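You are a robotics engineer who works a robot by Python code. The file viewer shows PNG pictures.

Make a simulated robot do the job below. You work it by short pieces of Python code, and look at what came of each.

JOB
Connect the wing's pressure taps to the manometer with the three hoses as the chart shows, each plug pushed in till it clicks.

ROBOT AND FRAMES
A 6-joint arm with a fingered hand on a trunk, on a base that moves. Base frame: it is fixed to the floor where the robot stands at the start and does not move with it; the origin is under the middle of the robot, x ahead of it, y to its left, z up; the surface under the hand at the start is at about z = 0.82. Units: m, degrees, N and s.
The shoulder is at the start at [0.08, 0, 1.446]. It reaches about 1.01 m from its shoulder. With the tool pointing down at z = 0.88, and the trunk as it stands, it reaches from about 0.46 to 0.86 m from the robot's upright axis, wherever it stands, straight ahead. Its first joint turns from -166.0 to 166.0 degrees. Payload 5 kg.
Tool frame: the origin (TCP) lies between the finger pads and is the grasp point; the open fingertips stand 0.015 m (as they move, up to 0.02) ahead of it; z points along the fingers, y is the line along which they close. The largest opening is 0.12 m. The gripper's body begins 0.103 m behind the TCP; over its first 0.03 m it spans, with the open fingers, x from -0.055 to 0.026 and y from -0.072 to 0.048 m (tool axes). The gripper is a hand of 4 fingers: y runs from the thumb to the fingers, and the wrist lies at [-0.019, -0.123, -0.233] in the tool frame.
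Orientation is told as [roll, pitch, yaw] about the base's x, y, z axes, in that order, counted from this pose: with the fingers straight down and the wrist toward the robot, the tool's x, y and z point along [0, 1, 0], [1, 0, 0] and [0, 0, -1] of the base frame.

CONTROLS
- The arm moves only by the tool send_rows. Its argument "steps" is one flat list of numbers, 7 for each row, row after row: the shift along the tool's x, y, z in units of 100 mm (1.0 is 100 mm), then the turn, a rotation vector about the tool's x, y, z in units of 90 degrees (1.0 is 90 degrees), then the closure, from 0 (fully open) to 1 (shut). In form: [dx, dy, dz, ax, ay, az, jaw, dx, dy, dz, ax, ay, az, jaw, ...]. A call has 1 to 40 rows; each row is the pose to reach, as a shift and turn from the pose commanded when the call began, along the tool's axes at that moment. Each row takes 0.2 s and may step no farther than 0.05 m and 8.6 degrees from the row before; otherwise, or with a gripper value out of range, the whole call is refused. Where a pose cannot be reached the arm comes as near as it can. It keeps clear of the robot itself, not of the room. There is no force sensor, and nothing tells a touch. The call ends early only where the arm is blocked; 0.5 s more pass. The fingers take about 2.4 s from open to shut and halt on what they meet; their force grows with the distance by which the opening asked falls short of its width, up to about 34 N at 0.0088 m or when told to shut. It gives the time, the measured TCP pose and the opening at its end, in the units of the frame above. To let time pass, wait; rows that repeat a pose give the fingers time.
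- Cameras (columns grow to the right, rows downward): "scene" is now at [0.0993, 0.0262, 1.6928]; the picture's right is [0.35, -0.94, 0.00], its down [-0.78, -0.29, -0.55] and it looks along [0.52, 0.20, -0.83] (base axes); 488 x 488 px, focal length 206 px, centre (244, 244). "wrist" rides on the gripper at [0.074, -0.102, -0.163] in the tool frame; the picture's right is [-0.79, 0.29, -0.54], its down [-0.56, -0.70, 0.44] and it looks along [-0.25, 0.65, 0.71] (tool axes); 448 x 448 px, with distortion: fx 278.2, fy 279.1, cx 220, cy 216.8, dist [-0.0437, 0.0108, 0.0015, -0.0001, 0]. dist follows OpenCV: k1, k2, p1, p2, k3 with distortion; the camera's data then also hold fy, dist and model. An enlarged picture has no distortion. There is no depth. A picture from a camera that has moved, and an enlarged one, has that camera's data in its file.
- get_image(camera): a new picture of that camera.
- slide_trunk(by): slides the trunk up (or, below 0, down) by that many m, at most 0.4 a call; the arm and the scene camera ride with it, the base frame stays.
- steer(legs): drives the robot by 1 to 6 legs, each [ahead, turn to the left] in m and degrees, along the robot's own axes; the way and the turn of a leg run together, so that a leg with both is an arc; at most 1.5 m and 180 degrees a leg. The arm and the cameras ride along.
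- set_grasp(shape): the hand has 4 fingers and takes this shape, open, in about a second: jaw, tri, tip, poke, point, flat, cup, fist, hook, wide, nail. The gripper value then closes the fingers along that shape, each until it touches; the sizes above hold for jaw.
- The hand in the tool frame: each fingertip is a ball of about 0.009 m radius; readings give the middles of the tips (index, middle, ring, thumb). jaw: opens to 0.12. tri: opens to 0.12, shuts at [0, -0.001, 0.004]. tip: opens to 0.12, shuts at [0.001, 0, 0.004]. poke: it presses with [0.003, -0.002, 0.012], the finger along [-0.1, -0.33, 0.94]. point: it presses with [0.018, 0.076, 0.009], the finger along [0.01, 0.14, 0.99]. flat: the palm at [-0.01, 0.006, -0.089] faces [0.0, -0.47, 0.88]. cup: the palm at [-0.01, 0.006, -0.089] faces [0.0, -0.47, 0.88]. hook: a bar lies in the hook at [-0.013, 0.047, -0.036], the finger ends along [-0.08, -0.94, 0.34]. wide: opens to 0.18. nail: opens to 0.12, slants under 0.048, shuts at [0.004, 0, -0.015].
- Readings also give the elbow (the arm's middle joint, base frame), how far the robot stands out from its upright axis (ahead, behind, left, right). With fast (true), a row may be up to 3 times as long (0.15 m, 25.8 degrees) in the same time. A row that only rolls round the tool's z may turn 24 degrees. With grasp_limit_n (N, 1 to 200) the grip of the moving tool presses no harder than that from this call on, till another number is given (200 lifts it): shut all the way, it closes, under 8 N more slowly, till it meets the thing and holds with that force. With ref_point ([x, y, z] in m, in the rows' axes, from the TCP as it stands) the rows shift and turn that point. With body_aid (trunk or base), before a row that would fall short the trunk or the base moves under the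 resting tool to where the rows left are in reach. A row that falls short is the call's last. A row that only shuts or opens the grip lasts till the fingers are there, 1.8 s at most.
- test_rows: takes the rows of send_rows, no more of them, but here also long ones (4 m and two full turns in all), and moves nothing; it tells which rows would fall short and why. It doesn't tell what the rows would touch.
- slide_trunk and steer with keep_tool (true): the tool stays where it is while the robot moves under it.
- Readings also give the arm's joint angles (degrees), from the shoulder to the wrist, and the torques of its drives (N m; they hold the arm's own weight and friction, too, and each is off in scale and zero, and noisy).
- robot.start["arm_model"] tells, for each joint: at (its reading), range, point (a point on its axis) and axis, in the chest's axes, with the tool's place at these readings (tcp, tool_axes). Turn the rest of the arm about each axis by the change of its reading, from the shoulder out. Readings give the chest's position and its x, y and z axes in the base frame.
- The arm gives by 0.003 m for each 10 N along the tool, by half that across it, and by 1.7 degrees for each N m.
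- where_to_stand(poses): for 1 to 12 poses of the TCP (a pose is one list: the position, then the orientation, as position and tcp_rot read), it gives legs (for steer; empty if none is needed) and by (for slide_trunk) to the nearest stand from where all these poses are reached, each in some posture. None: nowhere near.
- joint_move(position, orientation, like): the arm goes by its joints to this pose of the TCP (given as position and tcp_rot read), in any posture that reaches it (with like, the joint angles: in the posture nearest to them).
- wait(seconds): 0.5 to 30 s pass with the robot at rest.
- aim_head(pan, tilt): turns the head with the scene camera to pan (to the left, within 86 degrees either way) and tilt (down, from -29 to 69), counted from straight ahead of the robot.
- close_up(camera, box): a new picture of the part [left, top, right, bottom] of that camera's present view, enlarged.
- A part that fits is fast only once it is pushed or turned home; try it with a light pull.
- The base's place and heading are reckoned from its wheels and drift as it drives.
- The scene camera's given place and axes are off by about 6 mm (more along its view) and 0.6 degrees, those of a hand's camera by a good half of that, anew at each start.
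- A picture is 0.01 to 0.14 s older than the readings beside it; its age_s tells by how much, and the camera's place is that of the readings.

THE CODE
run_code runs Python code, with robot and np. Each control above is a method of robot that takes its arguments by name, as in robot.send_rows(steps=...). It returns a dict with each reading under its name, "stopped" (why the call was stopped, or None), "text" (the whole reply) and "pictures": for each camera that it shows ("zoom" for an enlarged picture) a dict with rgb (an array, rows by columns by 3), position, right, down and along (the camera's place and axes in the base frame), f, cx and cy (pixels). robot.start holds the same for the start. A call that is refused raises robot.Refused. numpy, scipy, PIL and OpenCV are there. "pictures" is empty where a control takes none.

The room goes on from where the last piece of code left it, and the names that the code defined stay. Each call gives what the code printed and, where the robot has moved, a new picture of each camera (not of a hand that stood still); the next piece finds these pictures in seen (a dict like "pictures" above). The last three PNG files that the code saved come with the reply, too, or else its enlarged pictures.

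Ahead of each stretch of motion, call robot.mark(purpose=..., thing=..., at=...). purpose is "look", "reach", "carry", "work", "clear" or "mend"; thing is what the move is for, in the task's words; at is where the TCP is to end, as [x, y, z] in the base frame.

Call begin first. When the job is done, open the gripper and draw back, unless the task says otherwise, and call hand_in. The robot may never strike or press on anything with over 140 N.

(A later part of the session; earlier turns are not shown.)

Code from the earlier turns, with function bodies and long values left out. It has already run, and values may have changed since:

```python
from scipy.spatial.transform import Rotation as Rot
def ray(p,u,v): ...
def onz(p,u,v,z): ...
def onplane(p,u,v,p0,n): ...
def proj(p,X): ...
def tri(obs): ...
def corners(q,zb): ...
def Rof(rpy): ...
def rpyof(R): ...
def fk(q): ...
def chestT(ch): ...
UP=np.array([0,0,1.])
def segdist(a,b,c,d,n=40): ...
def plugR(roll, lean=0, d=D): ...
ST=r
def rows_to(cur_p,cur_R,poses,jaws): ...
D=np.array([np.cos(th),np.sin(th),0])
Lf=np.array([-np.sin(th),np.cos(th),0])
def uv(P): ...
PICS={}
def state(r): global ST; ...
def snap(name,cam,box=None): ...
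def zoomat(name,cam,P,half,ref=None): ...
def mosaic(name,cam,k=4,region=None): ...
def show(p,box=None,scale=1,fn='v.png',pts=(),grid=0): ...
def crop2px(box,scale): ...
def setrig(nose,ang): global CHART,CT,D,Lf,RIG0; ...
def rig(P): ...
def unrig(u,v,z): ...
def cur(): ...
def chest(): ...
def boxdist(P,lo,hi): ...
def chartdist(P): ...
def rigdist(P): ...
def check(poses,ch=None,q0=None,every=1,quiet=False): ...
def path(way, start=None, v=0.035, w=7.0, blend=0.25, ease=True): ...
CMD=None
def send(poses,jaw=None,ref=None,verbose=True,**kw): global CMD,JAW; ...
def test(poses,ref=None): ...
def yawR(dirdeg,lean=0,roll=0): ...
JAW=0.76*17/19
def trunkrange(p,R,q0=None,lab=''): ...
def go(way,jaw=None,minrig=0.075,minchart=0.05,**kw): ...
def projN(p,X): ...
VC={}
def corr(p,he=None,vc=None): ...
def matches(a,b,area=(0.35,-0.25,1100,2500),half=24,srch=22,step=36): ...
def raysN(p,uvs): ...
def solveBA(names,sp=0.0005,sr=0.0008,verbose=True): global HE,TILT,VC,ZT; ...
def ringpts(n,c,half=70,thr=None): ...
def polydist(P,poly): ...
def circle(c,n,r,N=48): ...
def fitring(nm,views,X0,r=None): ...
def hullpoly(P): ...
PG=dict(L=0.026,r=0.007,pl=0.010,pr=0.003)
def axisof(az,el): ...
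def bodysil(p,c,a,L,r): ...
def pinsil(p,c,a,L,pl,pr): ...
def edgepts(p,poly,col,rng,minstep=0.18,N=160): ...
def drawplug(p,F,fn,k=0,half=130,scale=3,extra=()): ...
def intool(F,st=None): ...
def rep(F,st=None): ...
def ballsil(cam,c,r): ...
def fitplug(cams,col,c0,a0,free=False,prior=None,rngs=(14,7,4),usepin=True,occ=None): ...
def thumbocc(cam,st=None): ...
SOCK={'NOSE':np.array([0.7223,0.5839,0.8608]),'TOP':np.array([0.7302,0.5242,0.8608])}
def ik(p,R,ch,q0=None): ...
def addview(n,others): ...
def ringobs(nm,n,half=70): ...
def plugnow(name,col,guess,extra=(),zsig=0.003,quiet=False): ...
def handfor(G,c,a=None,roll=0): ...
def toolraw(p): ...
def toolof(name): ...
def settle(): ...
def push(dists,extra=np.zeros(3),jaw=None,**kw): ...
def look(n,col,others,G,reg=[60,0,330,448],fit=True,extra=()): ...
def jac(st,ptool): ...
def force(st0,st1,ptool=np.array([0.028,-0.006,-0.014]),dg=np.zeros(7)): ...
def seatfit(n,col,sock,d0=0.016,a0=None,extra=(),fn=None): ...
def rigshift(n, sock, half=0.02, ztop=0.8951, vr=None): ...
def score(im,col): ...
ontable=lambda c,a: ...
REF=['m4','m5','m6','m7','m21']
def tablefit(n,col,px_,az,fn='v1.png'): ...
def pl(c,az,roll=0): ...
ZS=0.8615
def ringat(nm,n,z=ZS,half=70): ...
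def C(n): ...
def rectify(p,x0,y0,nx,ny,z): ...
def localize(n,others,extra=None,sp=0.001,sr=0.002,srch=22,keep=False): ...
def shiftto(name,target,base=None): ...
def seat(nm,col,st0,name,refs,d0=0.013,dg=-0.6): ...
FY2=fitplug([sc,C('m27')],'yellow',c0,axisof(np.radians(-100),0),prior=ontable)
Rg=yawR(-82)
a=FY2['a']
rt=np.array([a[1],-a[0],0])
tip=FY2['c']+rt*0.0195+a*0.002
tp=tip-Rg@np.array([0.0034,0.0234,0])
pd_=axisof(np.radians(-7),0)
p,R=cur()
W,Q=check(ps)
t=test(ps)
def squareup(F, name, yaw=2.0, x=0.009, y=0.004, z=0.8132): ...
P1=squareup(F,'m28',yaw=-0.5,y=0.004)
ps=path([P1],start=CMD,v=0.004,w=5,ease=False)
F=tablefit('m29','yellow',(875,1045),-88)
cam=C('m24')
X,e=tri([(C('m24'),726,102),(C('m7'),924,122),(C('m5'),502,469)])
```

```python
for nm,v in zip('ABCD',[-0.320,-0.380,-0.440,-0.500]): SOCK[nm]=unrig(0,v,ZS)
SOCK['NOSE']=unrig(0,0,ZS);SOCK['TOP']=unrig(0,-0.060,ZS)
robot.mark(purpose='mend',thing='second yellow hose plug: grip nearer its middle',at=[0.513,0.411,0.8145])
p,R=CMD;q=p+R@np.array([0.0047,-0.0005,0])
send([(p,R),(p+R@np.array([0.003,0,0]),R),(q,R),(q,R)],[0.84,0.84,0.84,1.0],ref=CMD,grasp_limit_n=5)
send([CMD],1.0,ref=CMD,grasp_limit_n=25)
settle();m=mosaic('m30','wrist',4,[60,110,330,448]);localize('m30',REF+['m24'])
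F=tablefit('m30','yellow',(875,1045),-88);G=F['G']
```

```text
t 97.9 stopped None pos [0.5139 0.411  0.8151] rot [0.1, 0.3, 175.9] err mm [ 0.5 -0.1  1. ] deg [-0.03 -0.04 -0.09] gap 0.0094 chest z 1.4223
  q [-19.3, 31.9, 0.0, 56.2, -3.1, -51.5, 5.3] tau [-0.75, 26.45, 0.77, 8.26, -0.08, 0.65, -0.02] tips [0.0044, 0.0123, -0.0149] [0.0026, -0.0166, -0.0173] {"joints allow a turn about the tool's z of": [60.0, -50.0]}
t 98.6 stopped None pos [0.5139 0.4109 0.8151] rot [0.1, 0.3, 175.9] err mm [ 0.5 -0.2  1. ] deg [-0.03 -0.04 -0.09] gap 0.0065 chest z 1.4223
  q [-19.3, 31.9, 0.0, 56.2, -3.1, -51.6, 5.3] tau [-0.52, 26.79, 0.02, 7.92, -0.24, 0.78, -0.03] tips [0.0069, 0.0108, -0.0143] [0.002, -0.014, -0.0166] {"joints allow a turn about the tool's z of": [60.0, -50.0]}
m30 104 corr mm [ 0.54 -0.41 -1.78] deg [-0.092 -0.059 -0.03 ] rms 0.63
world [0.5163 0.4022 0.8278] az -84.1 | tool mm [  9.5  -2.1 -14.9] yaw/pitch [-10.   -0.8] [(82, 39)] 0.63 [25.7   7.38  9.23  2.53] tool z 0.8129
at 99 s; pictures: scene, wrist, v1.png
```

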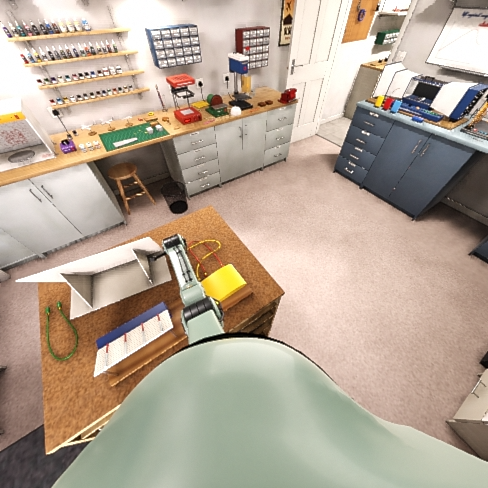

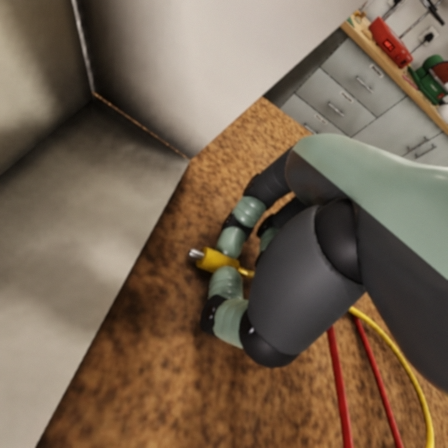

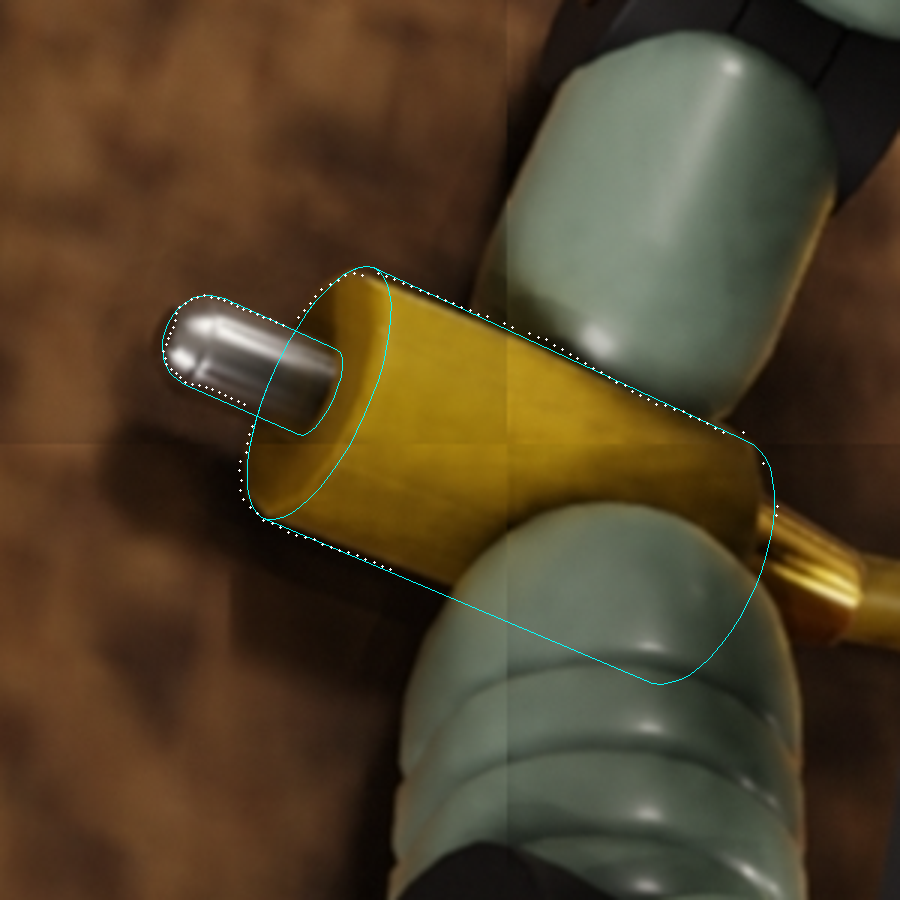

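```python
from scipy.interpolate import splprep,splev
def hoselen(cam,px_):
    P=np.array([onz(cam,u,v,0.825) for u,v in px_]);tck,_=splprep(P[:,:2].T,s=0);Q=np.array(splev(np.linspace(0,1,500),tck)).T
    return np.linalg.norm(np.diff(Q,axis=0),axis=1).sum()
print('red',hoselen(C('m4'),[(456,1372),(483,1255),(502,1130),(512,1020),(497,925),(460,878),(405,862),(352,888),(318,945),(310,1030),(322,1150),(334,1260),(342,1373)]))
print('yellow',hoselen(C('m4'),[(232,1062),(322,1143),(400,1193),(483,1238),(570,1279),(645,1294),(705,1275),(727,1215),(700,1148),(620,1093),(510,1056),(410,1027),(305,986)]))
def plr(u,v,z,az,roll=0): return handfor(G,unrig(u,v,z),axisof(np.radians(az),0),roll)
WAY=[plr(-0.15,-0.178,0.856,-80),plr(-0.092,-0.25,0.868,-72),plr(-0.08,-0.36,0.875,-60),plr(-0.072,-0.46,0.868,-25),plr(-0.055,-0.50,0.8615,7.2)]
for dz in [0,0.025,0.05]:
    ch=list(chest());ch[2]+=dz;p,R=cur();print(dz)
    for w_ in WAY: check([w_],ch)
```

```text
red 0.48884888686255534
yellow 0.4882502605443402
0
{'err': np.float64(0.0), 'arm_rig': np.float64(0.104), 'arm_chart': np.float64(0.144), 'cam_chart': np.float64(0.135), 'cam_rig': np.float64(0.107), 'hand_chart': np.float64(0.035)} q end [-20.  18.   0.  83.  -1. -64.   1.] elbow 83.0 83.0 J5 64.0 J6 1.0
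{'err': np.float64(0.0), 'arm_rig': np.float64(0.104), 'arm_chart': np.float64(0.192), 'cam_chart': np.float64(0.198), 'cam_rig': np.float64(0.1), 'hand_chart': np.float64(0.08)} q end [-26.  10.   0.  96.  -0. -69.  -1.] elbow 96.0 96.0 J5 69.0 J6 1.0
{'err': np.float64(0.0), 'arm_rig': np.float64(0.098), 'arm_chart': np.float64(0.208), 'cam_chart': np.float64(0.231), 'cam_rig': np.float64(0.088), 'hand_chart': np.float64(0.088)} q end [-37.  11.   0.  96.   1. -70.  -2.] elbow 96.0 96.0 J5 70.0 J6 2.0
{'err': np.float64(0.0), 'arm_rig': np.float64(0.091), 'arm_chart': np.float64(0.173), 'cam_chart': np.float64(0.248), 'cam_rig': np.float64(0.075), 'hand_chart': np.float64(0.1)} q end [-41.  18.   0.  85.  20. -71. -34.] elbow 85.0 85.0 J5 71.0 J6 34.0
{'err': np.float64(0.0), 'arm_rig': np.float64(0.097), 'arm_chart': np.float64(0.128), 'cam_chart': np.float64(0.232), 'cam_rig': np.float64(0.082), 'hand_chart': np.float64(0.11)} q end [-42.  26.   0.  71.  33. -80. -65.] elbow 71.0 71.0 J5 80.0 J6 65.0
0.025
{'err': np.float64(0.0), 'arm_rig': np.float64(0.118), 'arm_chart': np.float64(0.144), 'cam_chart': np.float64(0.135), 'cam_rig': np.float64(0.107), 'hand_chart': np.float64(0.035)} q end [-20.  18.   0.  79.  -1. -60.   1.] elbow 79.0 79.0 J5 60.0 J6 1.0
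{'err': np.float64(0.0), 'arm_rig': np.float64(0.113), 'arm_chart': np.float64(0.192), 'cam_chart': np.float64(0.198), 'cam_rig': np.float64(0.1), 'hand_chart': np.float64(0.08)} q end [-26.  10.   0.  92.  -0. -65.  -1.] elbow 92.0 92.0 J5 65.0 J6 1.0
{'err': np.float64(0.0), 'arm_rig': np.float64(0.108), 'arm_chart': np.float64(0.208), 'cam_chart': np.float64(0.231), 'cam_rig': np.float64(0.088), 'hand_chart': np.float64(0.088)} q end [-37.  10.   0.  93.   1. -66.  -2.] elbow 93.0 93.0 J5 66.0 J6 2.0
{'err': np.float64(0.0), 'arm_rig': np.float64(0.104), 'arm_chart': np.float64(0.173), 'cam_chart': np.float64(0.248), 'cam_rig': np.float64(0.075), 'hand_chart': np.float64(0.1)} q end [-41.  18.   0.  81.  20. -68. -36.] elbow 81.0 81.0 J5 68.0 J6 36.0
{'err': np.float64(0.0), 'arm_rig': np.float64(0.113), 'arm_chart': np.float64(0.128), 'cam_chart': np.float64(0.232), 'cam_rig': np.float64(0.082), 'hand_chart': np.float64(0.11)} q end [-42.  26.   0.  67.  34. -77. -67.] elbow 67.0 67.0 J5 77.0 J6 67.0
0.05
{'err': np.float64(0.0), 'arm_rig': np.float64(0.131), 'arm_chart': np.float64(0.144), 'cam_chart': np.float64(0.135), 'cam_rig': np.float64(0.107), 'hand_chart': np.float64(0.035)} q end [-20.  18.   0.  74.  -1. -55.   1.] elbow 74.0 74.0 J5 55.0 J6 1.0
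{'err': np.float64(0.0), 'arm_rig': np.float64(0.123), 'arm_chart': np.float64(0.192), 'cam_chart': np.float64(0.198), 'cam_rig': np.float64(0.1), 'hand_chart': np.float64(0.08)} q end [-26.  10.   0.  88.  -0. -61.  -1.] elbow 88.0 88.0 J5 61.0 J6 1.0
{'err': np.float64(0.0), 'arm_rig': np.float64(0.118), 'arm_chart': np.float64(0.208), 'cam_chart': np.float64(0.231), 'cam_rig': np.float64(0.088), 'hand_chart': np.float64(0.088)} q end [-37.  10.   0.  89.   1. -62.  -2.] elbow 89.0 89.0 J5 62.0 J6 2.0
{'err': np.float64(0.0), 'arm_rig': np.float64(0.117), 'arm_chart': np.float64(0.173), 'cam_chart': np.float64(0.248), 'cam_rig': np.float64(0.075), 'hand_chart': np.float64(0.1)} q end [-41.  18.   0.  77.  21. -64. -37.] elbow 77.0 77.0 J5 64.0 J6 37.0
{'err': np.float64(0.0), 'arm_rig': np.float64(0.129), 'arm_chart': np.float64(0.128), 'cam_chart': np.float64(0.232), 'cam_rig': np.float64(0.082), 'hand_chart': np.float64(0.11)} q end [-42.  27.   0.  62.  34. -73. -70.] elbow 62.0 62.0 J5 73.0 J6 70.0
at 99 s; pictures: none, as the robot has not moved
```

```python
robot.mark(purpose='carry',thing='second yellow hose plug to manometer port D',at=[float(x) for x in handfor(G,SOCK['D']-D*0.03)[0]])
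p,R=cur()
go([(p+np.array([0.004,0.002,0.01]),R)]+WAY[:3],v=0.02,w=6)
settle();m=mosaic('m31','wrist',4,[60,110,330,448])
s=snap('s31','scene');zoomat('s31_z','scene',unrig(-0.1,-0.12,0.83),55,s);show(PICS['s31_z'],None,2,'v2.png');show(m,[500,700,1200,1500],1.0,'v1.png',grid=50)
```

```text
{'err': np.float64(0.0), 'arm_rig': np.float64(0.096), 'arm_chart': np.float64(0.092), 'cam_chart': np.float64(0.069), 'cam_rig': np.float64(0.088), 'hand_chart': np.float64(0.026)} q end [-37.  11.   0.  96.   1. -70.  -2.] elbow 58.0 97.0 J5 70.0 J6 5.0
t 102.5 stopped None pos [0.6852 0.2263 0.8595] rot [-0.5, 0.0, -160.3] err mm [ 0.9  1.1 -0.8] deg [-0.25 -0.17 -0.32] gap 0.0056 chest z 1.4223
  q [-37.1, 10.8, 0.0, 96.3, 1.0, -70.1, -2.1] tau [-0.66, 17.7, 0.29, 8.44, 0.26, 0.73, 0.01] tips [0.004, 0.0114, -0.0155] [0.0029, -0.0138, -0.0171] {"joints allow a turn about the tool's z of": [150.0, -130.0]}
at 102 s; pictures: scene, wrist, v2.png, v1.png
```

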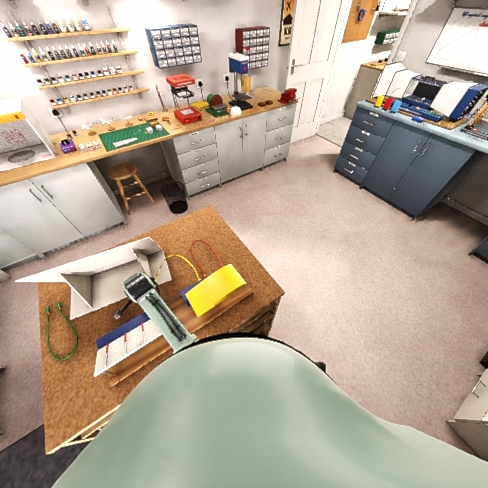

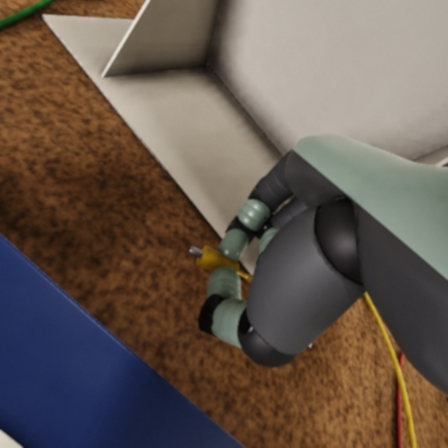

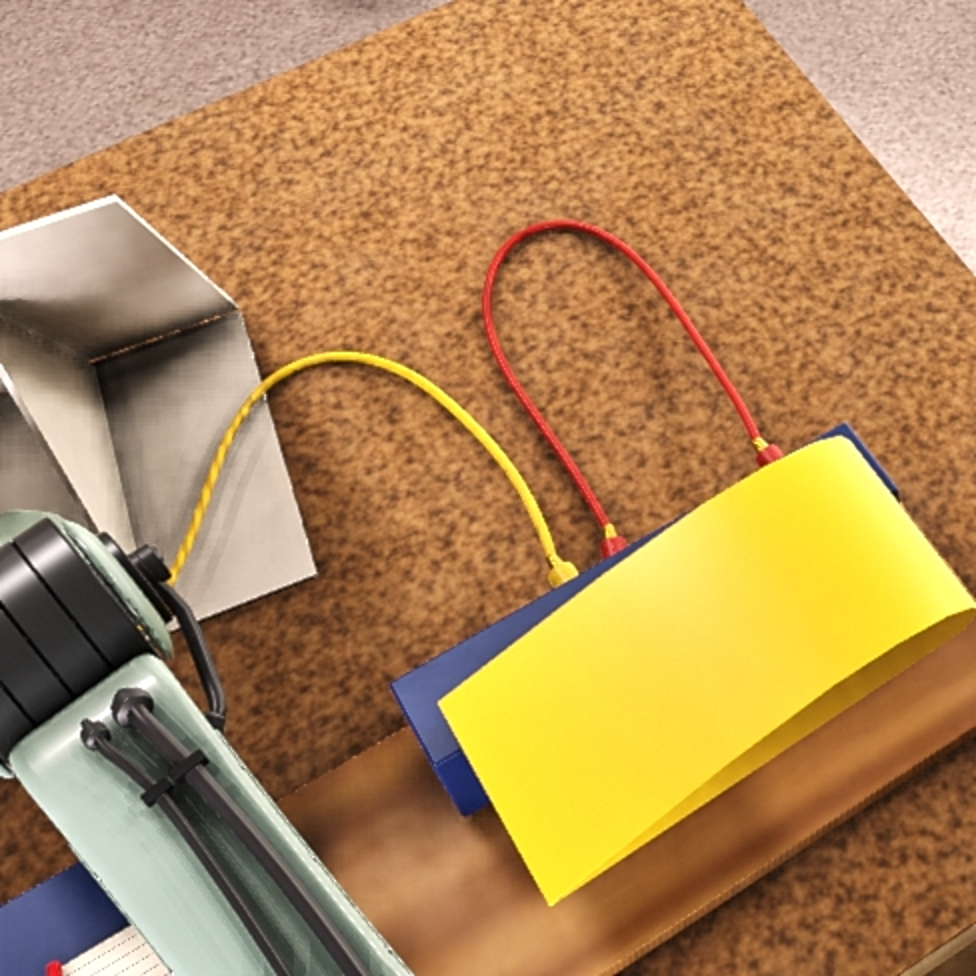

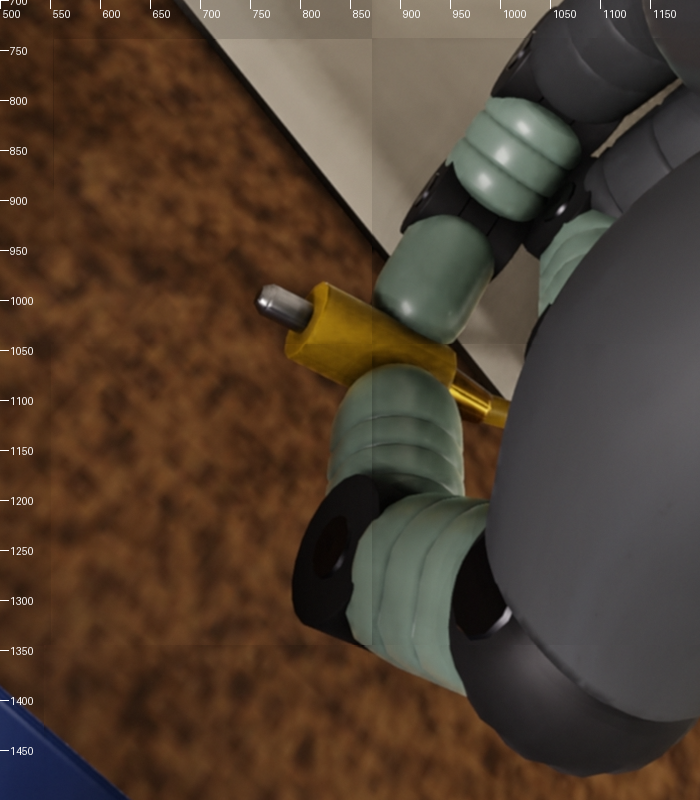

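```python
mosaic('m31','wrist',4,[0,0,330,448]);localize('m31',['m4','m5','m6','m7','m24','m25'])
go(WAY[3:],start=CMD,ref=CMD,v=0.02,w=6)
settle();m=mosaic('m32','wrist',4,[0,0,330,448]);show(m,[0,0,1320,1792],0.6,'v1.png',grid=100)
localize('m32',['m5','m6','m24','m25','m31'])
s=snap('s32','scene');zoomat('s32_z','scene',SOCK['D']-D*0.05,41,s);show(PICS['s32_z'],None,2,'v2.png')
```

```text
m31 400 corr mm [ 0.67 -0.7  -1.05] deg [ 0.025  0.078 -0.01 ] rms 0.41
{'err': np.float64(0.0), 'arm_rig': np.float64(0.091), 'arm_chart': np.float64(0.128), 'cam_chart': np.float64(0.232), 'cam_rig': np.float64(0.075), 'hand_chart': np.float64(0.088)} q end [-42.  26.   0.  71.  33. -80. -65.] elbow 71.0 96.0 J5 80.0 J6 65.0
t 105.3 stopped None pos [0.7216 0.0797 0.8456] rot [-0.6, -0.1, -93.1] err mm [-0.6  0.3 -1.2] deg [-0.04 -0.19 -0.32] gap 0.0054 chest z 1.4223
  q [-42.4, 26.2, 0.0, 71.0, 33.1, -80.1, -64.8] tau [-0.96, 24.42, 0.54, 8.14, 1.88, 0.17, 0.06] tips [0.004, 0.0114, -0.0155] [0.0041, -0.0146, -0.0161] {"joints allow a turn about the tool's z of": [170.0, -50.0]}
m32 258 corr mm [ 0.1  -0.32 -0.82] deg [ 0.025  0.014 -0.025] rms 0.49
at 105 s; pictures: scene, wrist, v1.png, v2.png
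```

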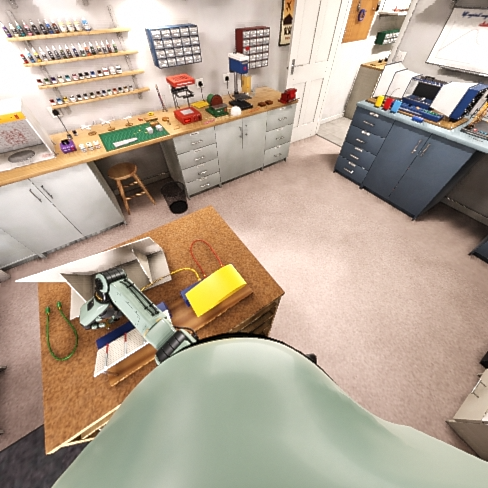

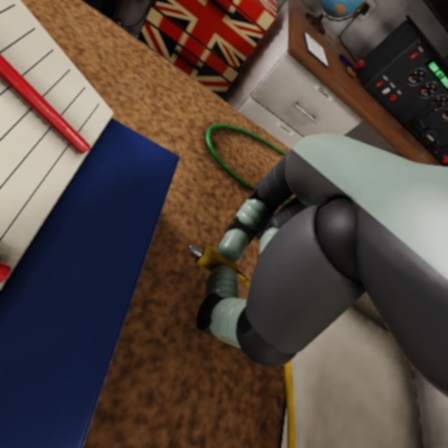

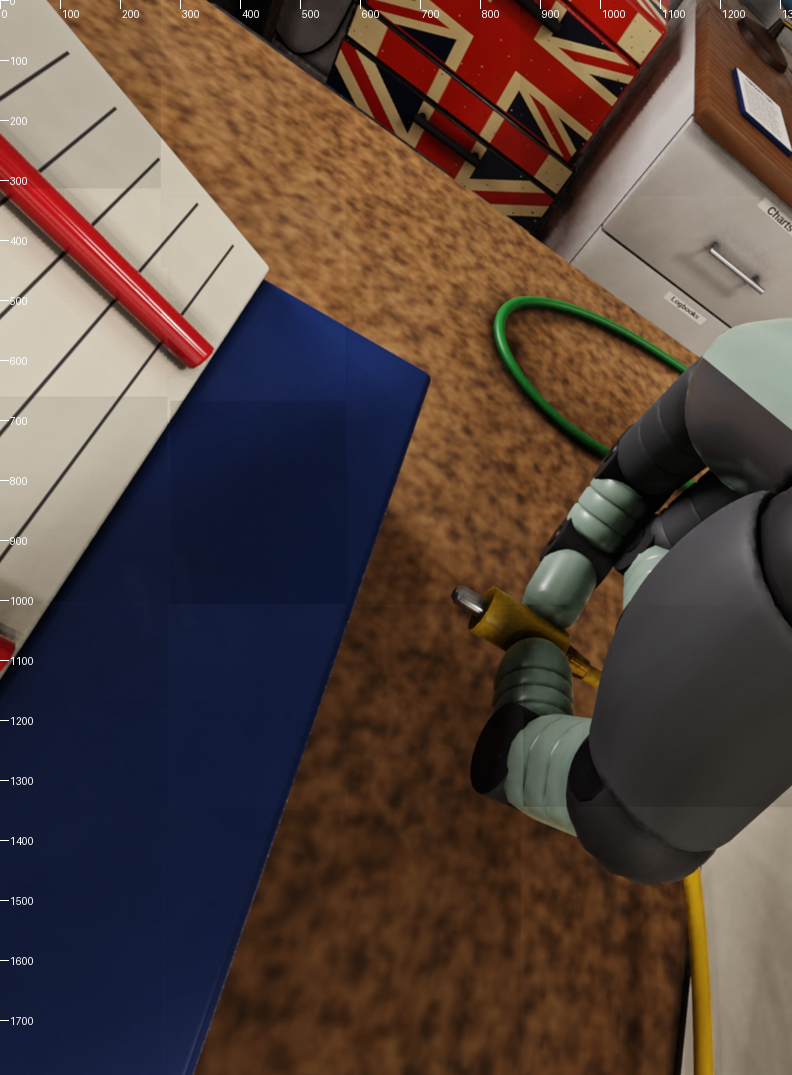

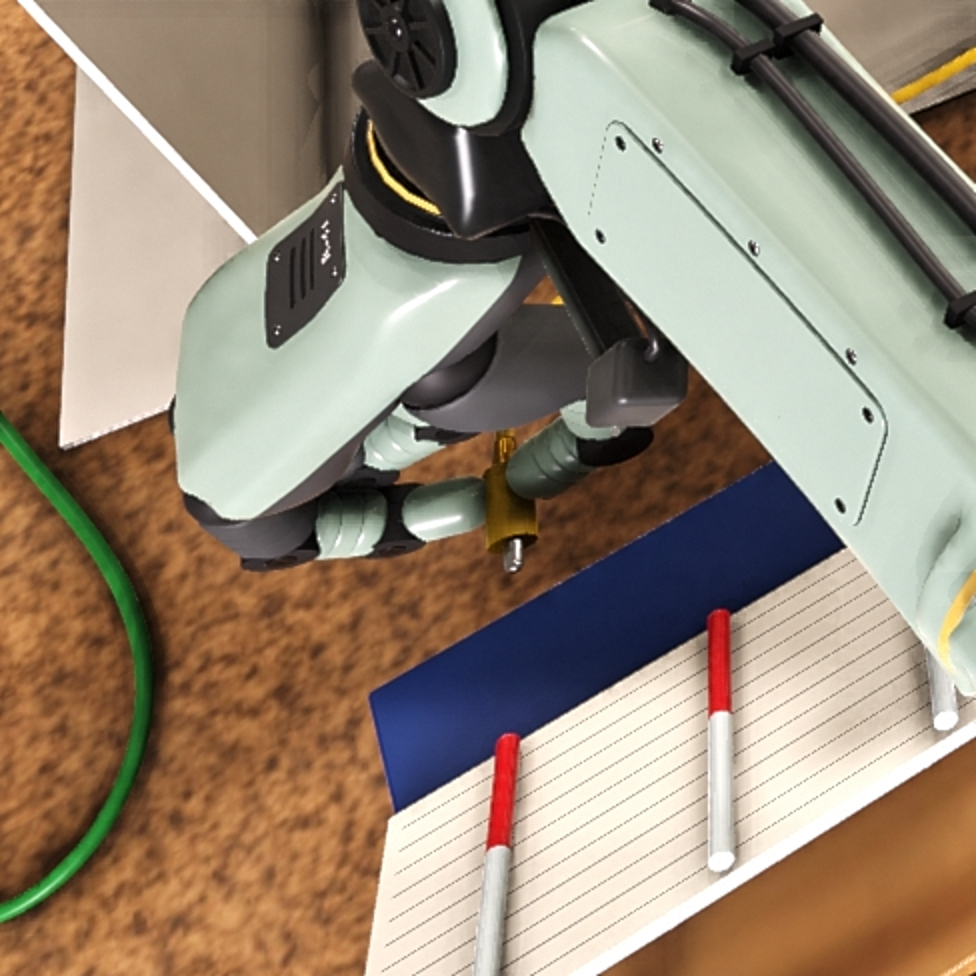

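```python
VC['s32_z']=VC['s27_z'].copy()
localize('s32_z',['m5','m6','m24','m25','m31','m32'],sp=0.006,sr=0.01,srch=40,keep=True)
sc=C('s32_z');cw=C('m32')
for nm,a_,b_ in [('corner R',(716,627),(369/2,695/2)),('tube D end',(336,599),(508/2,737/2)),('scale corner',(448,450),(389/2,819/2)),('pin tip',(758,985),(513/2,570/2))]:
    X,e=tri([(cw,*a_),(sc,*b_)]);print(nm,(rig(X)*1000).round(1),e)
print('corner on z',rig(onz(cw,716,627,0.8951))*1000,'edge',rigshift('m32',SOCK['D']))
print('tubes from m5',[ (rig(onz(C('m5'),u,v,0.905))*1000).round(1) for u,v in [(430,342),(478,265),(519,200),(556,140)]],rig(onz(C('m5'),648,181,0.8951))*1000)
G0=(np.array([0.0105,-0.002,-0.0145]),np.array([1.,0,0]))
F=plugnow('m32','yellow',G0,extra=[sc]);print('rel port',((rig(F['c'])-rig(SOCK['D']))*1000).round(1));drawplug(cw,F,'v1.png',half=150);drawplug(sc,F,'v2.png',k=1,half=40,scale=10)
show(PICS['m32'],[260,400,780,700],2,'v3.png',grid=20)
```

```text
s32_z 127 corr mm [-4.19  2.54 -1.42] deg [-0.509  0.294 -0.032] rms 0.42
corner R [   0.9 -534.9  893.5] [0.0003, 0.0003]
tube D end [  42.4 -499.2  903.2] [0.0001, 0.0001]
scale corner [  42.3 -535.2  897. ] [0.0001, 0.0001]
pin tip [ -33.3 -504.5  857.3] [0.0, 0.0]
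corner on z [   1.0371 -533.5291  895.1   ] edge (np.float64(0.6), 23)
tubes from m5 [array([  42.4, -317.6,  905. ]), array([  42.9, -376.7,  905. ]), array([  43.2, -434.8,  905. ]), array([  43.9, -496.2,  905. ])] [   1.2385 -532.3733  895.1   ]
plug rig mm [ -55.3 -501.2  857.1] az/el [-8.6  1.1] | tool mm [ 10.1  -1.  -12.5] yaw/pitch [-1.6 -1.8] [(88, 28), (96, 36)] 0.51 [25.69  6.95  9.32  2.67]
rel port [-55.3  -1.2  -4.4]
at 105 s; pictures: v1.png, v2.png, v3.png
```

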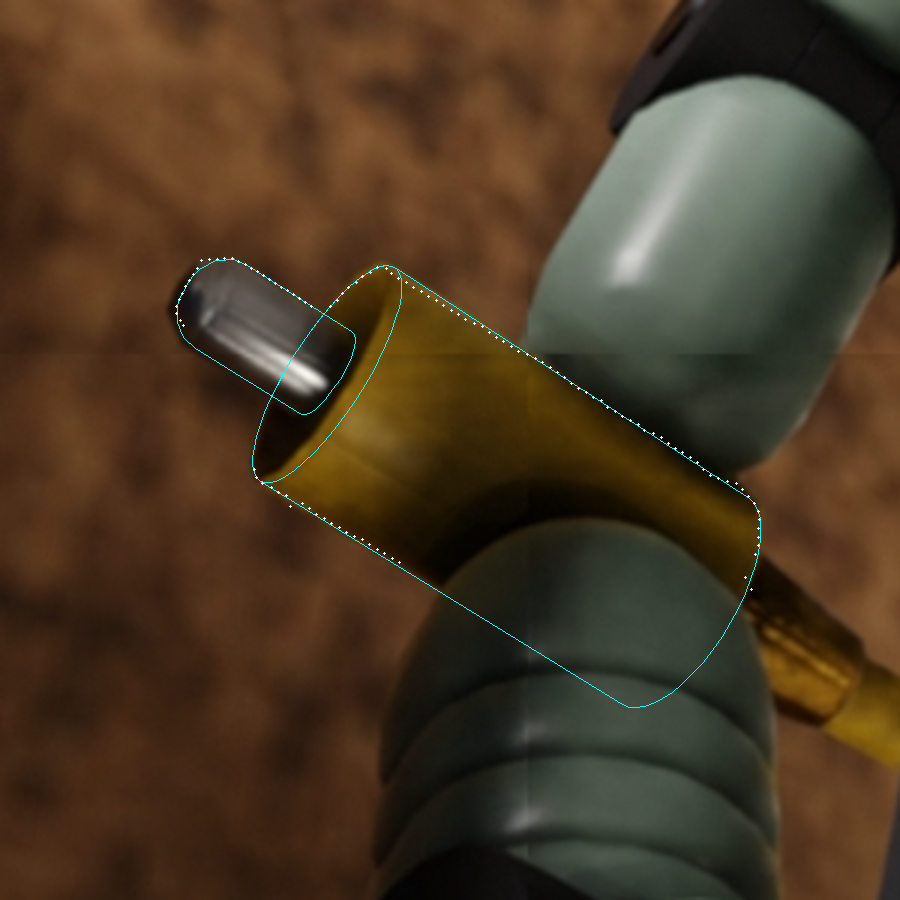

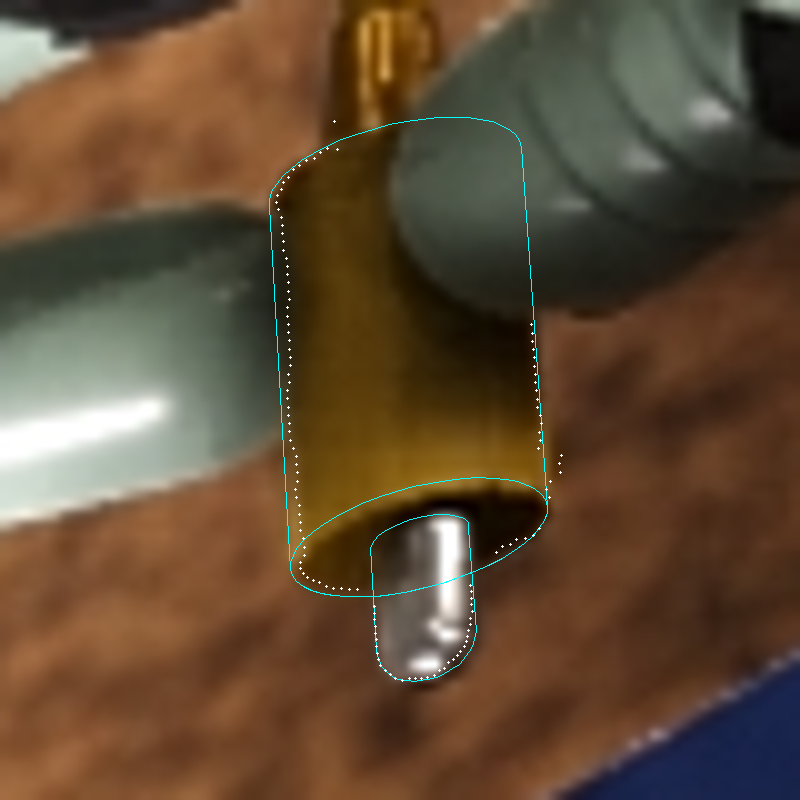

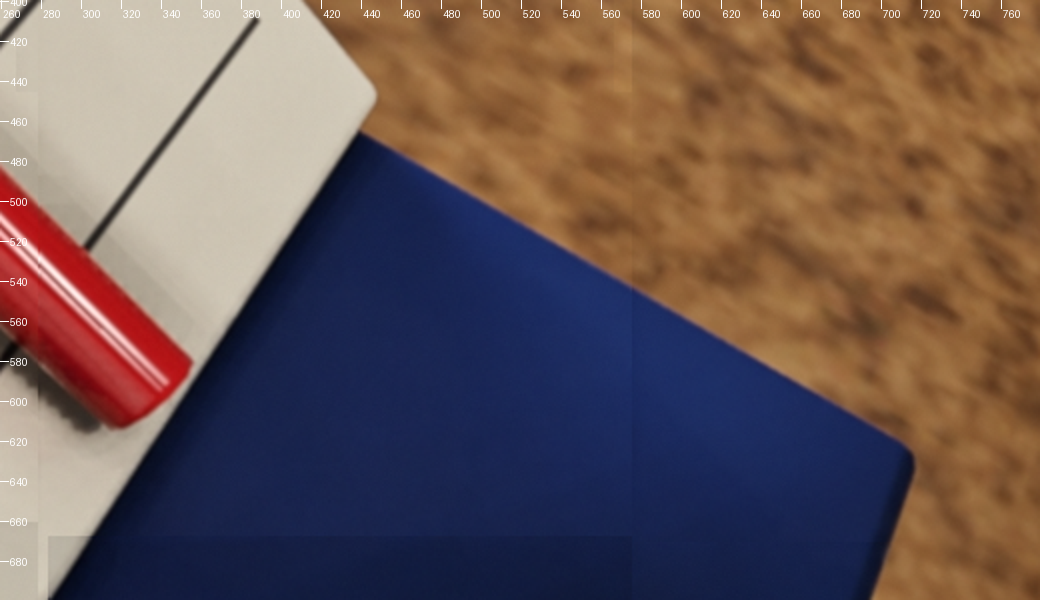

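```python
SOCK['D']=unrig(-0.0002,-0.4998,ZS)
cwp=C('m32')['position'];dr=(cwp-F['c'])/np.linalg.norm(cwp-F['c'])
p,R=toolof('m32');G=(R.T@(F['c']+dr*0.0007-p),R.T@axisof(np.arctan2(F['a'][1],F['a'][0])-np.radians(0.7),0.01));print(G)
P1=shiftto('m32',handfor(G,SOCK['D']-D*0.031))
go([P1],start=CMD,ref=CMD,v=0.008,w=3)
settle();m=mosaic('m33','wrist',4,[0,0,330,448]);localize('m33',['m5','m24','m31','m32'])
s=snap('s33','scene');zoomat('s33_z','scene',SOCK['D']-D*0.05,41,s);VC['s33_z']=VC['s32_z'].copy();localize('s33_z',['m5','m6','m24','m31','m32'],sp=0.006,sr=0.01,keep=True)
def report(n,G,nm):
    p,R=toolof(n);print('same grip ->',((rig(p+R@G[0])-rig(SOCK[nm]))*1000).round(1),np.degrees([np.arctan2((R@G[1])@Lf,(R@G[1])@D),np.arcsin((R@G[1])[2])]).round(1),'tip',((rig(p+R@(G[0]+0.0222*G[1]))-rig(SOCK[nm]))*1000).round(1))
    return dict(c=p+R@G[0],a=R@G[1],g=np.array([PG['L'],0.007,PG['pl'],PG['pr']]))
Fs=report('m33',G,'D');drawplug(C('m33'),Fs,'v1.png',half=150);drawplug(C('s33_z'),Fs,'v2.png',k=None,half=50,scale=8)
F=plugnow('m33','yellow',G,extra=[C('s33_z')]);print('rel port',((rig(F['c'])-rig(SOCK['D']))*1000).round(1),'tip',((rig(F['c']+F['a']*0.0222)-rig(SOCK['D']))*1000).round(1))
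```

```text
(array([ 0.0103, -0.0014, -0.0131]), array([ 0.9996, -0.0156, -0.0222]))
{'err': np.float64(0.0), 'arm_rig': np.float64(0.097), 'arm_chart': np.float64(0.128), 'cam_chart': np.float64(0.232), 'cam_rig': np.float64(0.077), 'hand_chart': np.float64(0.112)} q end [-43.  25.   0.  73.  35. -86. -72.] elbow 71.0 73.0 J5 86.0 J6 72.0
t 106.6 stopped None pos [0.7455 0.0818 0.8514] rot [-1.6, 0.1, -83.6] err mm [-0.3 -0.   0.6] deg [-0.02  0.23 -0.11] gap 0.0054 chest z 1.4223
  q [-42.8, 25.4, 0.0, 73.2, 34.8, -85.7, -72.2] tau [-0.76, 23.56, -0.01, 8.04, 1.93, 0.17, -0.1] tips [0.004, 0.0114, -0.0155] [0.0041, -0.0146, -0.0161] {"joints allow a turn about the tool's z of": [200.0, -60.0]}
m33 87 corr mm [ 0.1  -1.06 -0.89] deg [ 0.04   0.141 -0.021] rms 0.6
s33_z 39 corr mm [-3.35  2.99 -0.62] deg [-0.437  0.396  0.096] rms 0.38
same grip -> [-30.9   0.    0.2] [ 0.2 -0.5] tip [-8.7  0.1 -0. ]
plug rig mm [ -31.9 -500.7  859.7] az/el [-4.5 -6. ] | tool mm [  9.5  -0.4 -11. ] yaw/pitch [3.8 4.3] [(72, 20), (50, 0)] 0.6 [25.7   7.15  9.29  2.71]
rel port [-31.7  -0.9  -1.8] tip [-9.7 -2.6 -4.2]
at 107 s; pictures: scene, wrist, v1.png, v2.png
```

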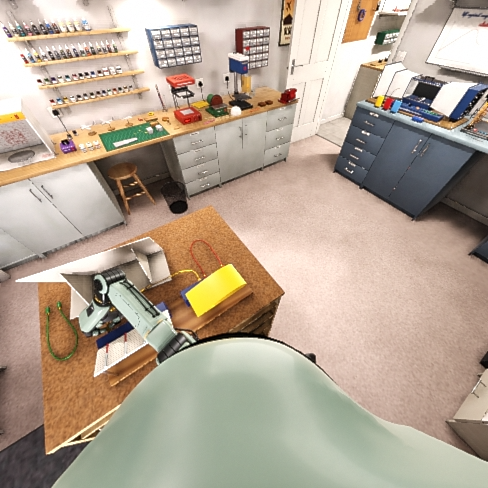

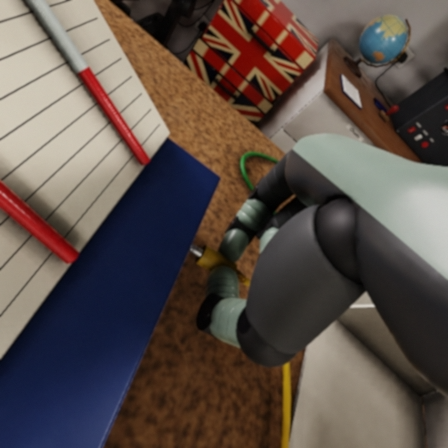

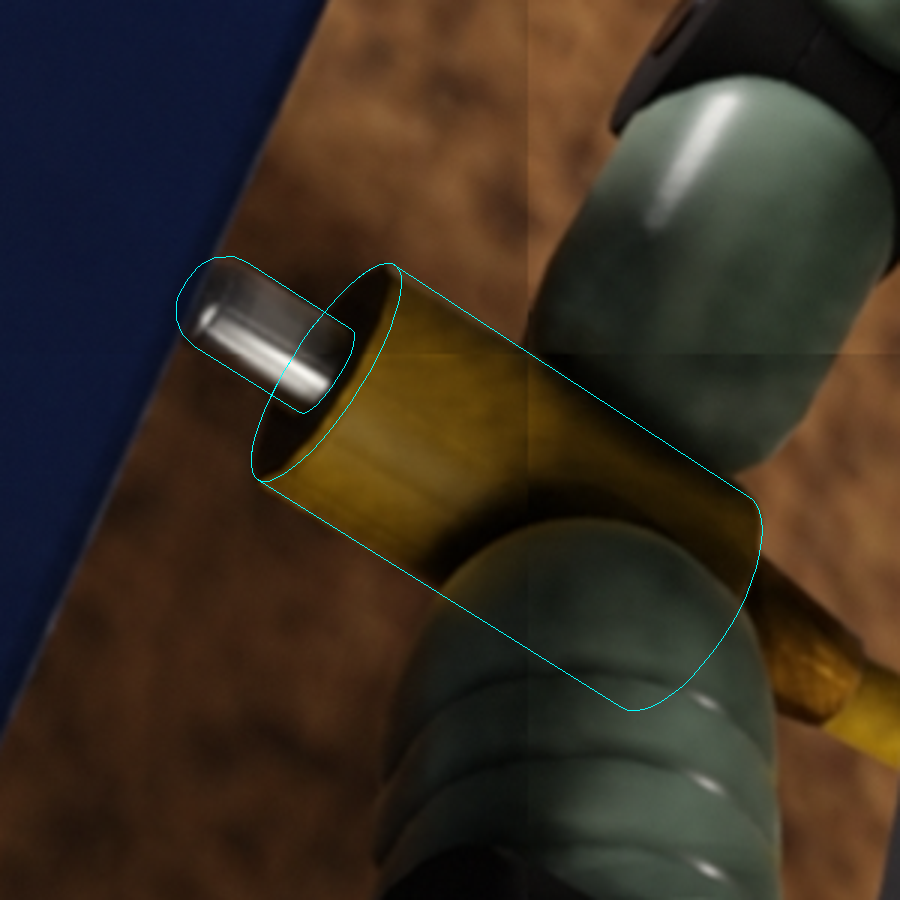

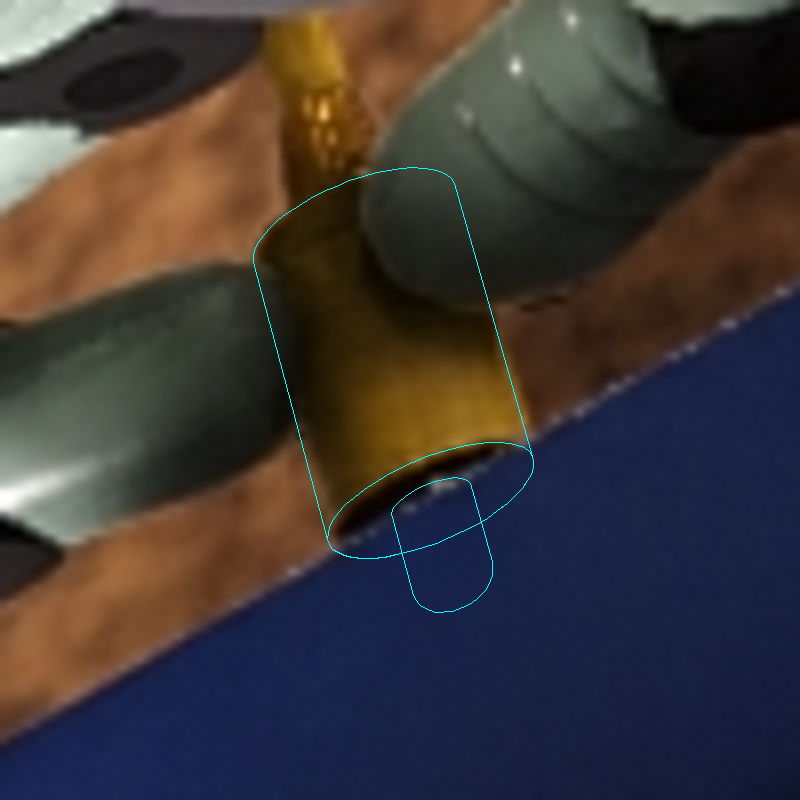

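```python
robot.mark(purpose='work',thing='push the yellow plug into port D',at=[float(x) for x in CMD[0]+D*0.022])
st0=dict(ST);print('rig edge',rigshift('m33',SOCK['D']))
push([0.004,0.008,0.011,0.013]);force(st0,ST)
e_=(cur()[0]-CMD[0])@D
if e_>-0.003:
    push([0.003,0.006,0.009,0.0115,0.0125],grasp_limit_n=34)
F=seat('D','yellow',st0,'m34',['m5','m24','m31','m32','m33'])
```

```text
rig edge (np.float64(1.1), 22)
t 107.8 stopped None pos [0.7576 0.0834 0.8502] rot [-1.6, 0.2, -83.7] err mm [-1.1 -0.  -0.6] deg [ 0.08  0.24 -0.21] gap 0.0053 chest z 1.4223
  q [-43.1, 23.6, 0.0, 76.2, 34.6, -86.5, -71.1] tau [-1.98, 20.06, 0.59, 7.36, 1.89, -0.72, 0.1] tips [0.004, 0.0114, -0.0155] [0.0041, -0.0146, -0.0161] {"joints allow a turn about the tool's z of": [200.0, -70.0]}
force on hand u,v,z [-3.9 -0.1  1.4] resid [-0.2  -0.62  0.56 -0.17  0.05  0.09]
t 108.8 stopped None pos [0.763  0.0835 0.8519] rot [-1.5, 0.0, -83.9] err mm [-8.1 -1.5  1.1] deg [-0.11  0.12 -0.41] gap 0.0044 chest z 1.4228
  q [-43.4, 22.4, 0.0, 78.4, 34.5, -86.9, -70.1] tau [-4.49, 12.39, 0.99, 5.4, 2.58, -2.95, 0.44] tips [0.004, 0.0114, -0.0155] [0.0014, -0.0131, -0.0172] {"joints allow a turn about the tool's z of": [210.0, -80.0]}
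m34 68 corr mm [ 0.51 -0.62 -1.2 ] deg [ 0.016  0.017 -0.049] rms 0.51
force on hand u,v,z [-13.8  -0.    3.3] resid [ 0.01 -1.49  1.04 -0.11  0.11  0.1 ]
rig edge (np.float64(2.9), 23)
m34 centre rel. port mm [-16.4  -1.    0.2] shoulder gap mm 3.6 az/el [ 3.5 -0.7] [(25, 0)] 0.38
at 109 s; pictures: scene, wrist, v1.png
```

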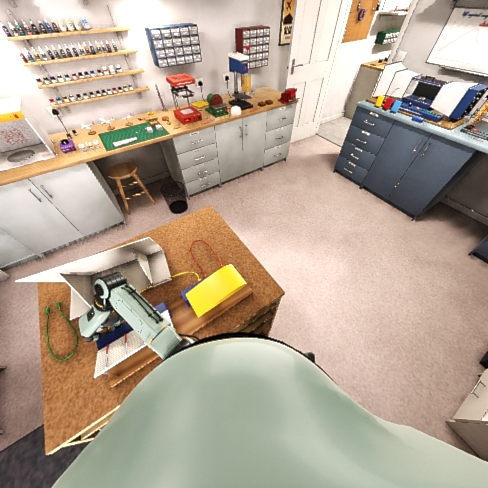

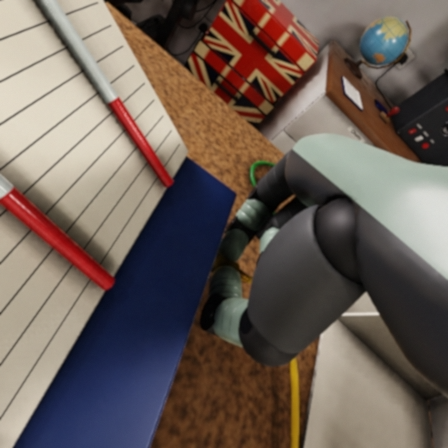

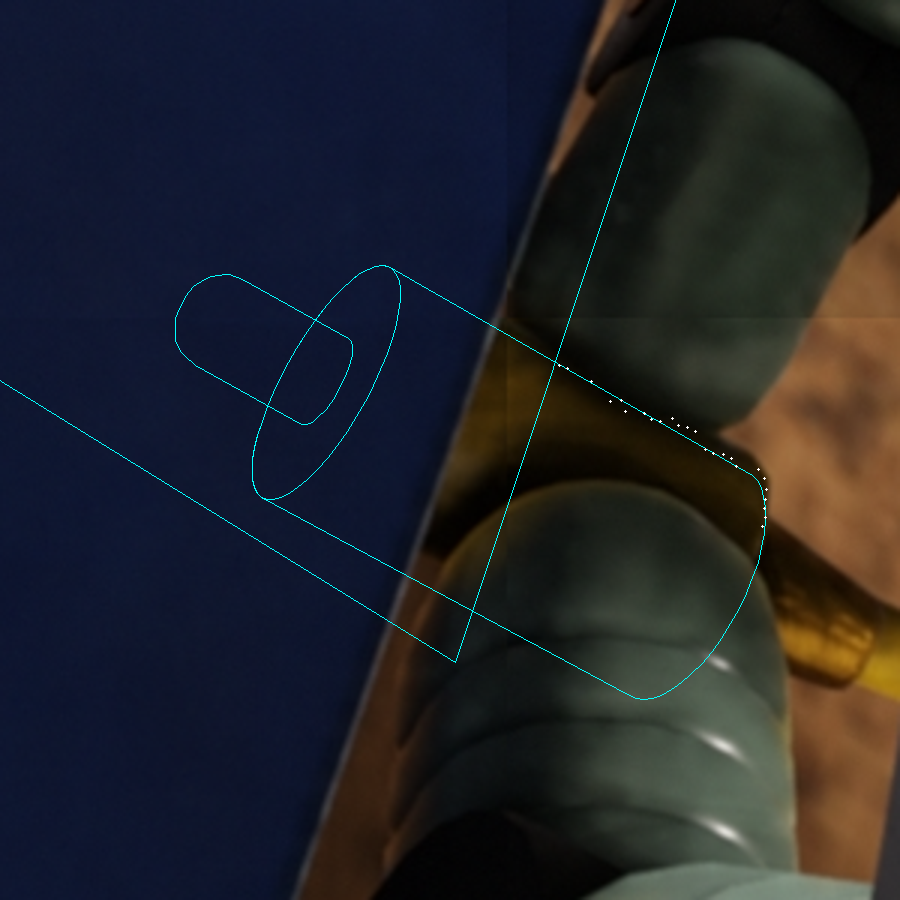

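```python
def turnabout(pose,deg,pt):
    p,R=pose;Rz=Rot.from_euler('z',deg,degrees=True).as_matrix();c=p+R@pt;return c+Rz@(p-c),Rz@R
pin=np.array([0.004,-0.001,-0.014])
p1,R1=turnabout(CMD,-2.0,pin)
send([(p1+Lf*0.0012-D*0.001,R1),(p1+Lf*0.0014+D*0.001,R1),(p1+Lf*0.0014+D*0.003,R1)],ref=CMD)
F=seat('D','yellow',st0,'m35',['m5','m24','m31','m32','m33'])
```

```text
t 109.8 stopped None pos [0.7678 0.0843 0.8522] rot [-1.7, 0.0, -85.8] err mm [-6.1 -2.6  1.4] deg [-0.12  0.32 -0.31] gap 0.0042 chest z 1.4228
  q [-43.6, 21.1, 0.0, 80.4, 34.0, -86.3, -68.2] tau [-3.7, 11.46, 0.59, 4.44, 2.61, -2.83, 0.37] tips [0.004, 0.0114, -0.0155] [0.0014, -0.0131, -0.0172] {"joints allow a turn about the tool's z of": [220.0, -90.0]}
m35 63 corr mm [-0.51 -1.1  -1.32] deg [ 0.042  0.126 -0.006] rms 0.55
force on hand u,v,z [-13.3   0.2   5.4] resid [ 0.75 -1.61  0.67  0.16  0.15  0.12]
rig edge (np.float64(7.0), 23)
m35 centre rel. port mm [-11.8  -1.1   0.2] shoulder gap mm -1.0 az/el [ 5.2 -1. ] [(15, 0)] 0.36
at 110 s; pictures: scene, wrist, v1.png
```

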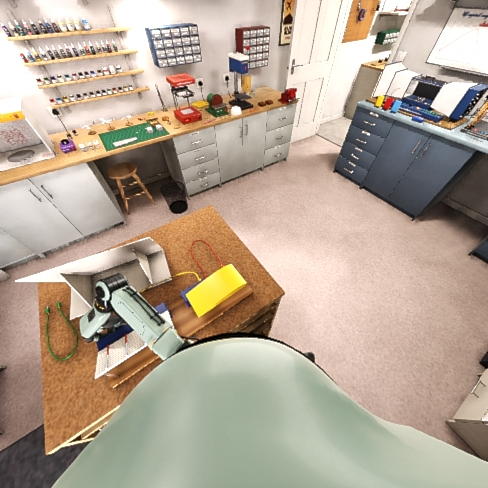

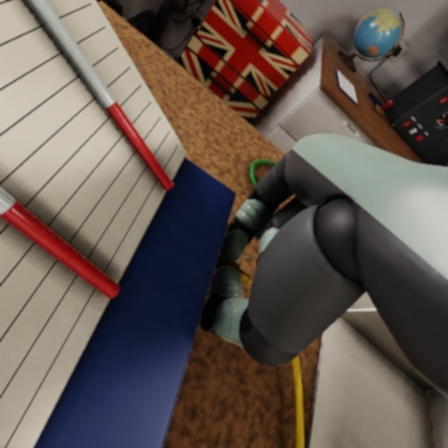

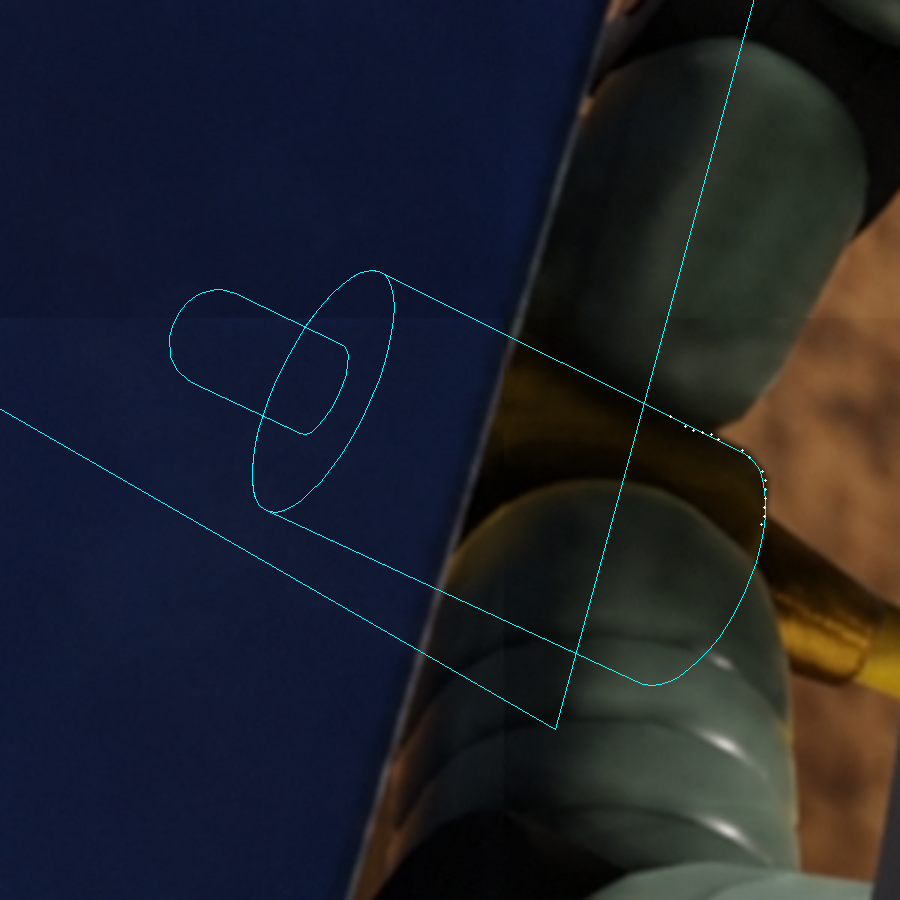

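```python
s=snap('s35','scene');zoomat('s35_z','scene',SOCK['D']-D*0.05,41,s);VC['s35_z']=VC['s32_z'].copy();localize('s35_z',['m5','m6','m24','m31','m32'],sp=0.006,sr=0.01,keep=True)
zoomat('s35_all','scene',unrig(0.03,-0.25,0.86),100,s)
c=projN(C('s35_z'),SOCK['D']-D*0.02)[0];show(PICS['s35_z'],[c[0]-130,c[1]-60,c[0]+70,c[1]+100],5,'v1.png',grid=20)
show(PICS['m35'],[640,580,1060,1180],2,'v2.png',grid=20)
show(PICS['s35_all'],None,2,'v3.png')
print(rig(toolof('m33')[0])*1000,rig(toolof('m34')[0])*1000,rig(toolof('m35')[0])*1000)
```

```text
s35_z 27 corr mm [-4.82  0.52  1.3 ] deg [-0.374  0.202 -0.088] rms 0.3
[ -41.7951 -501.012   848.9357] [ -24.411  -501.6961  850.9134] [ -19.6833 -501.126   851.0967]
at 110 s; pictures: v1.png, v2.png, v3.png
```

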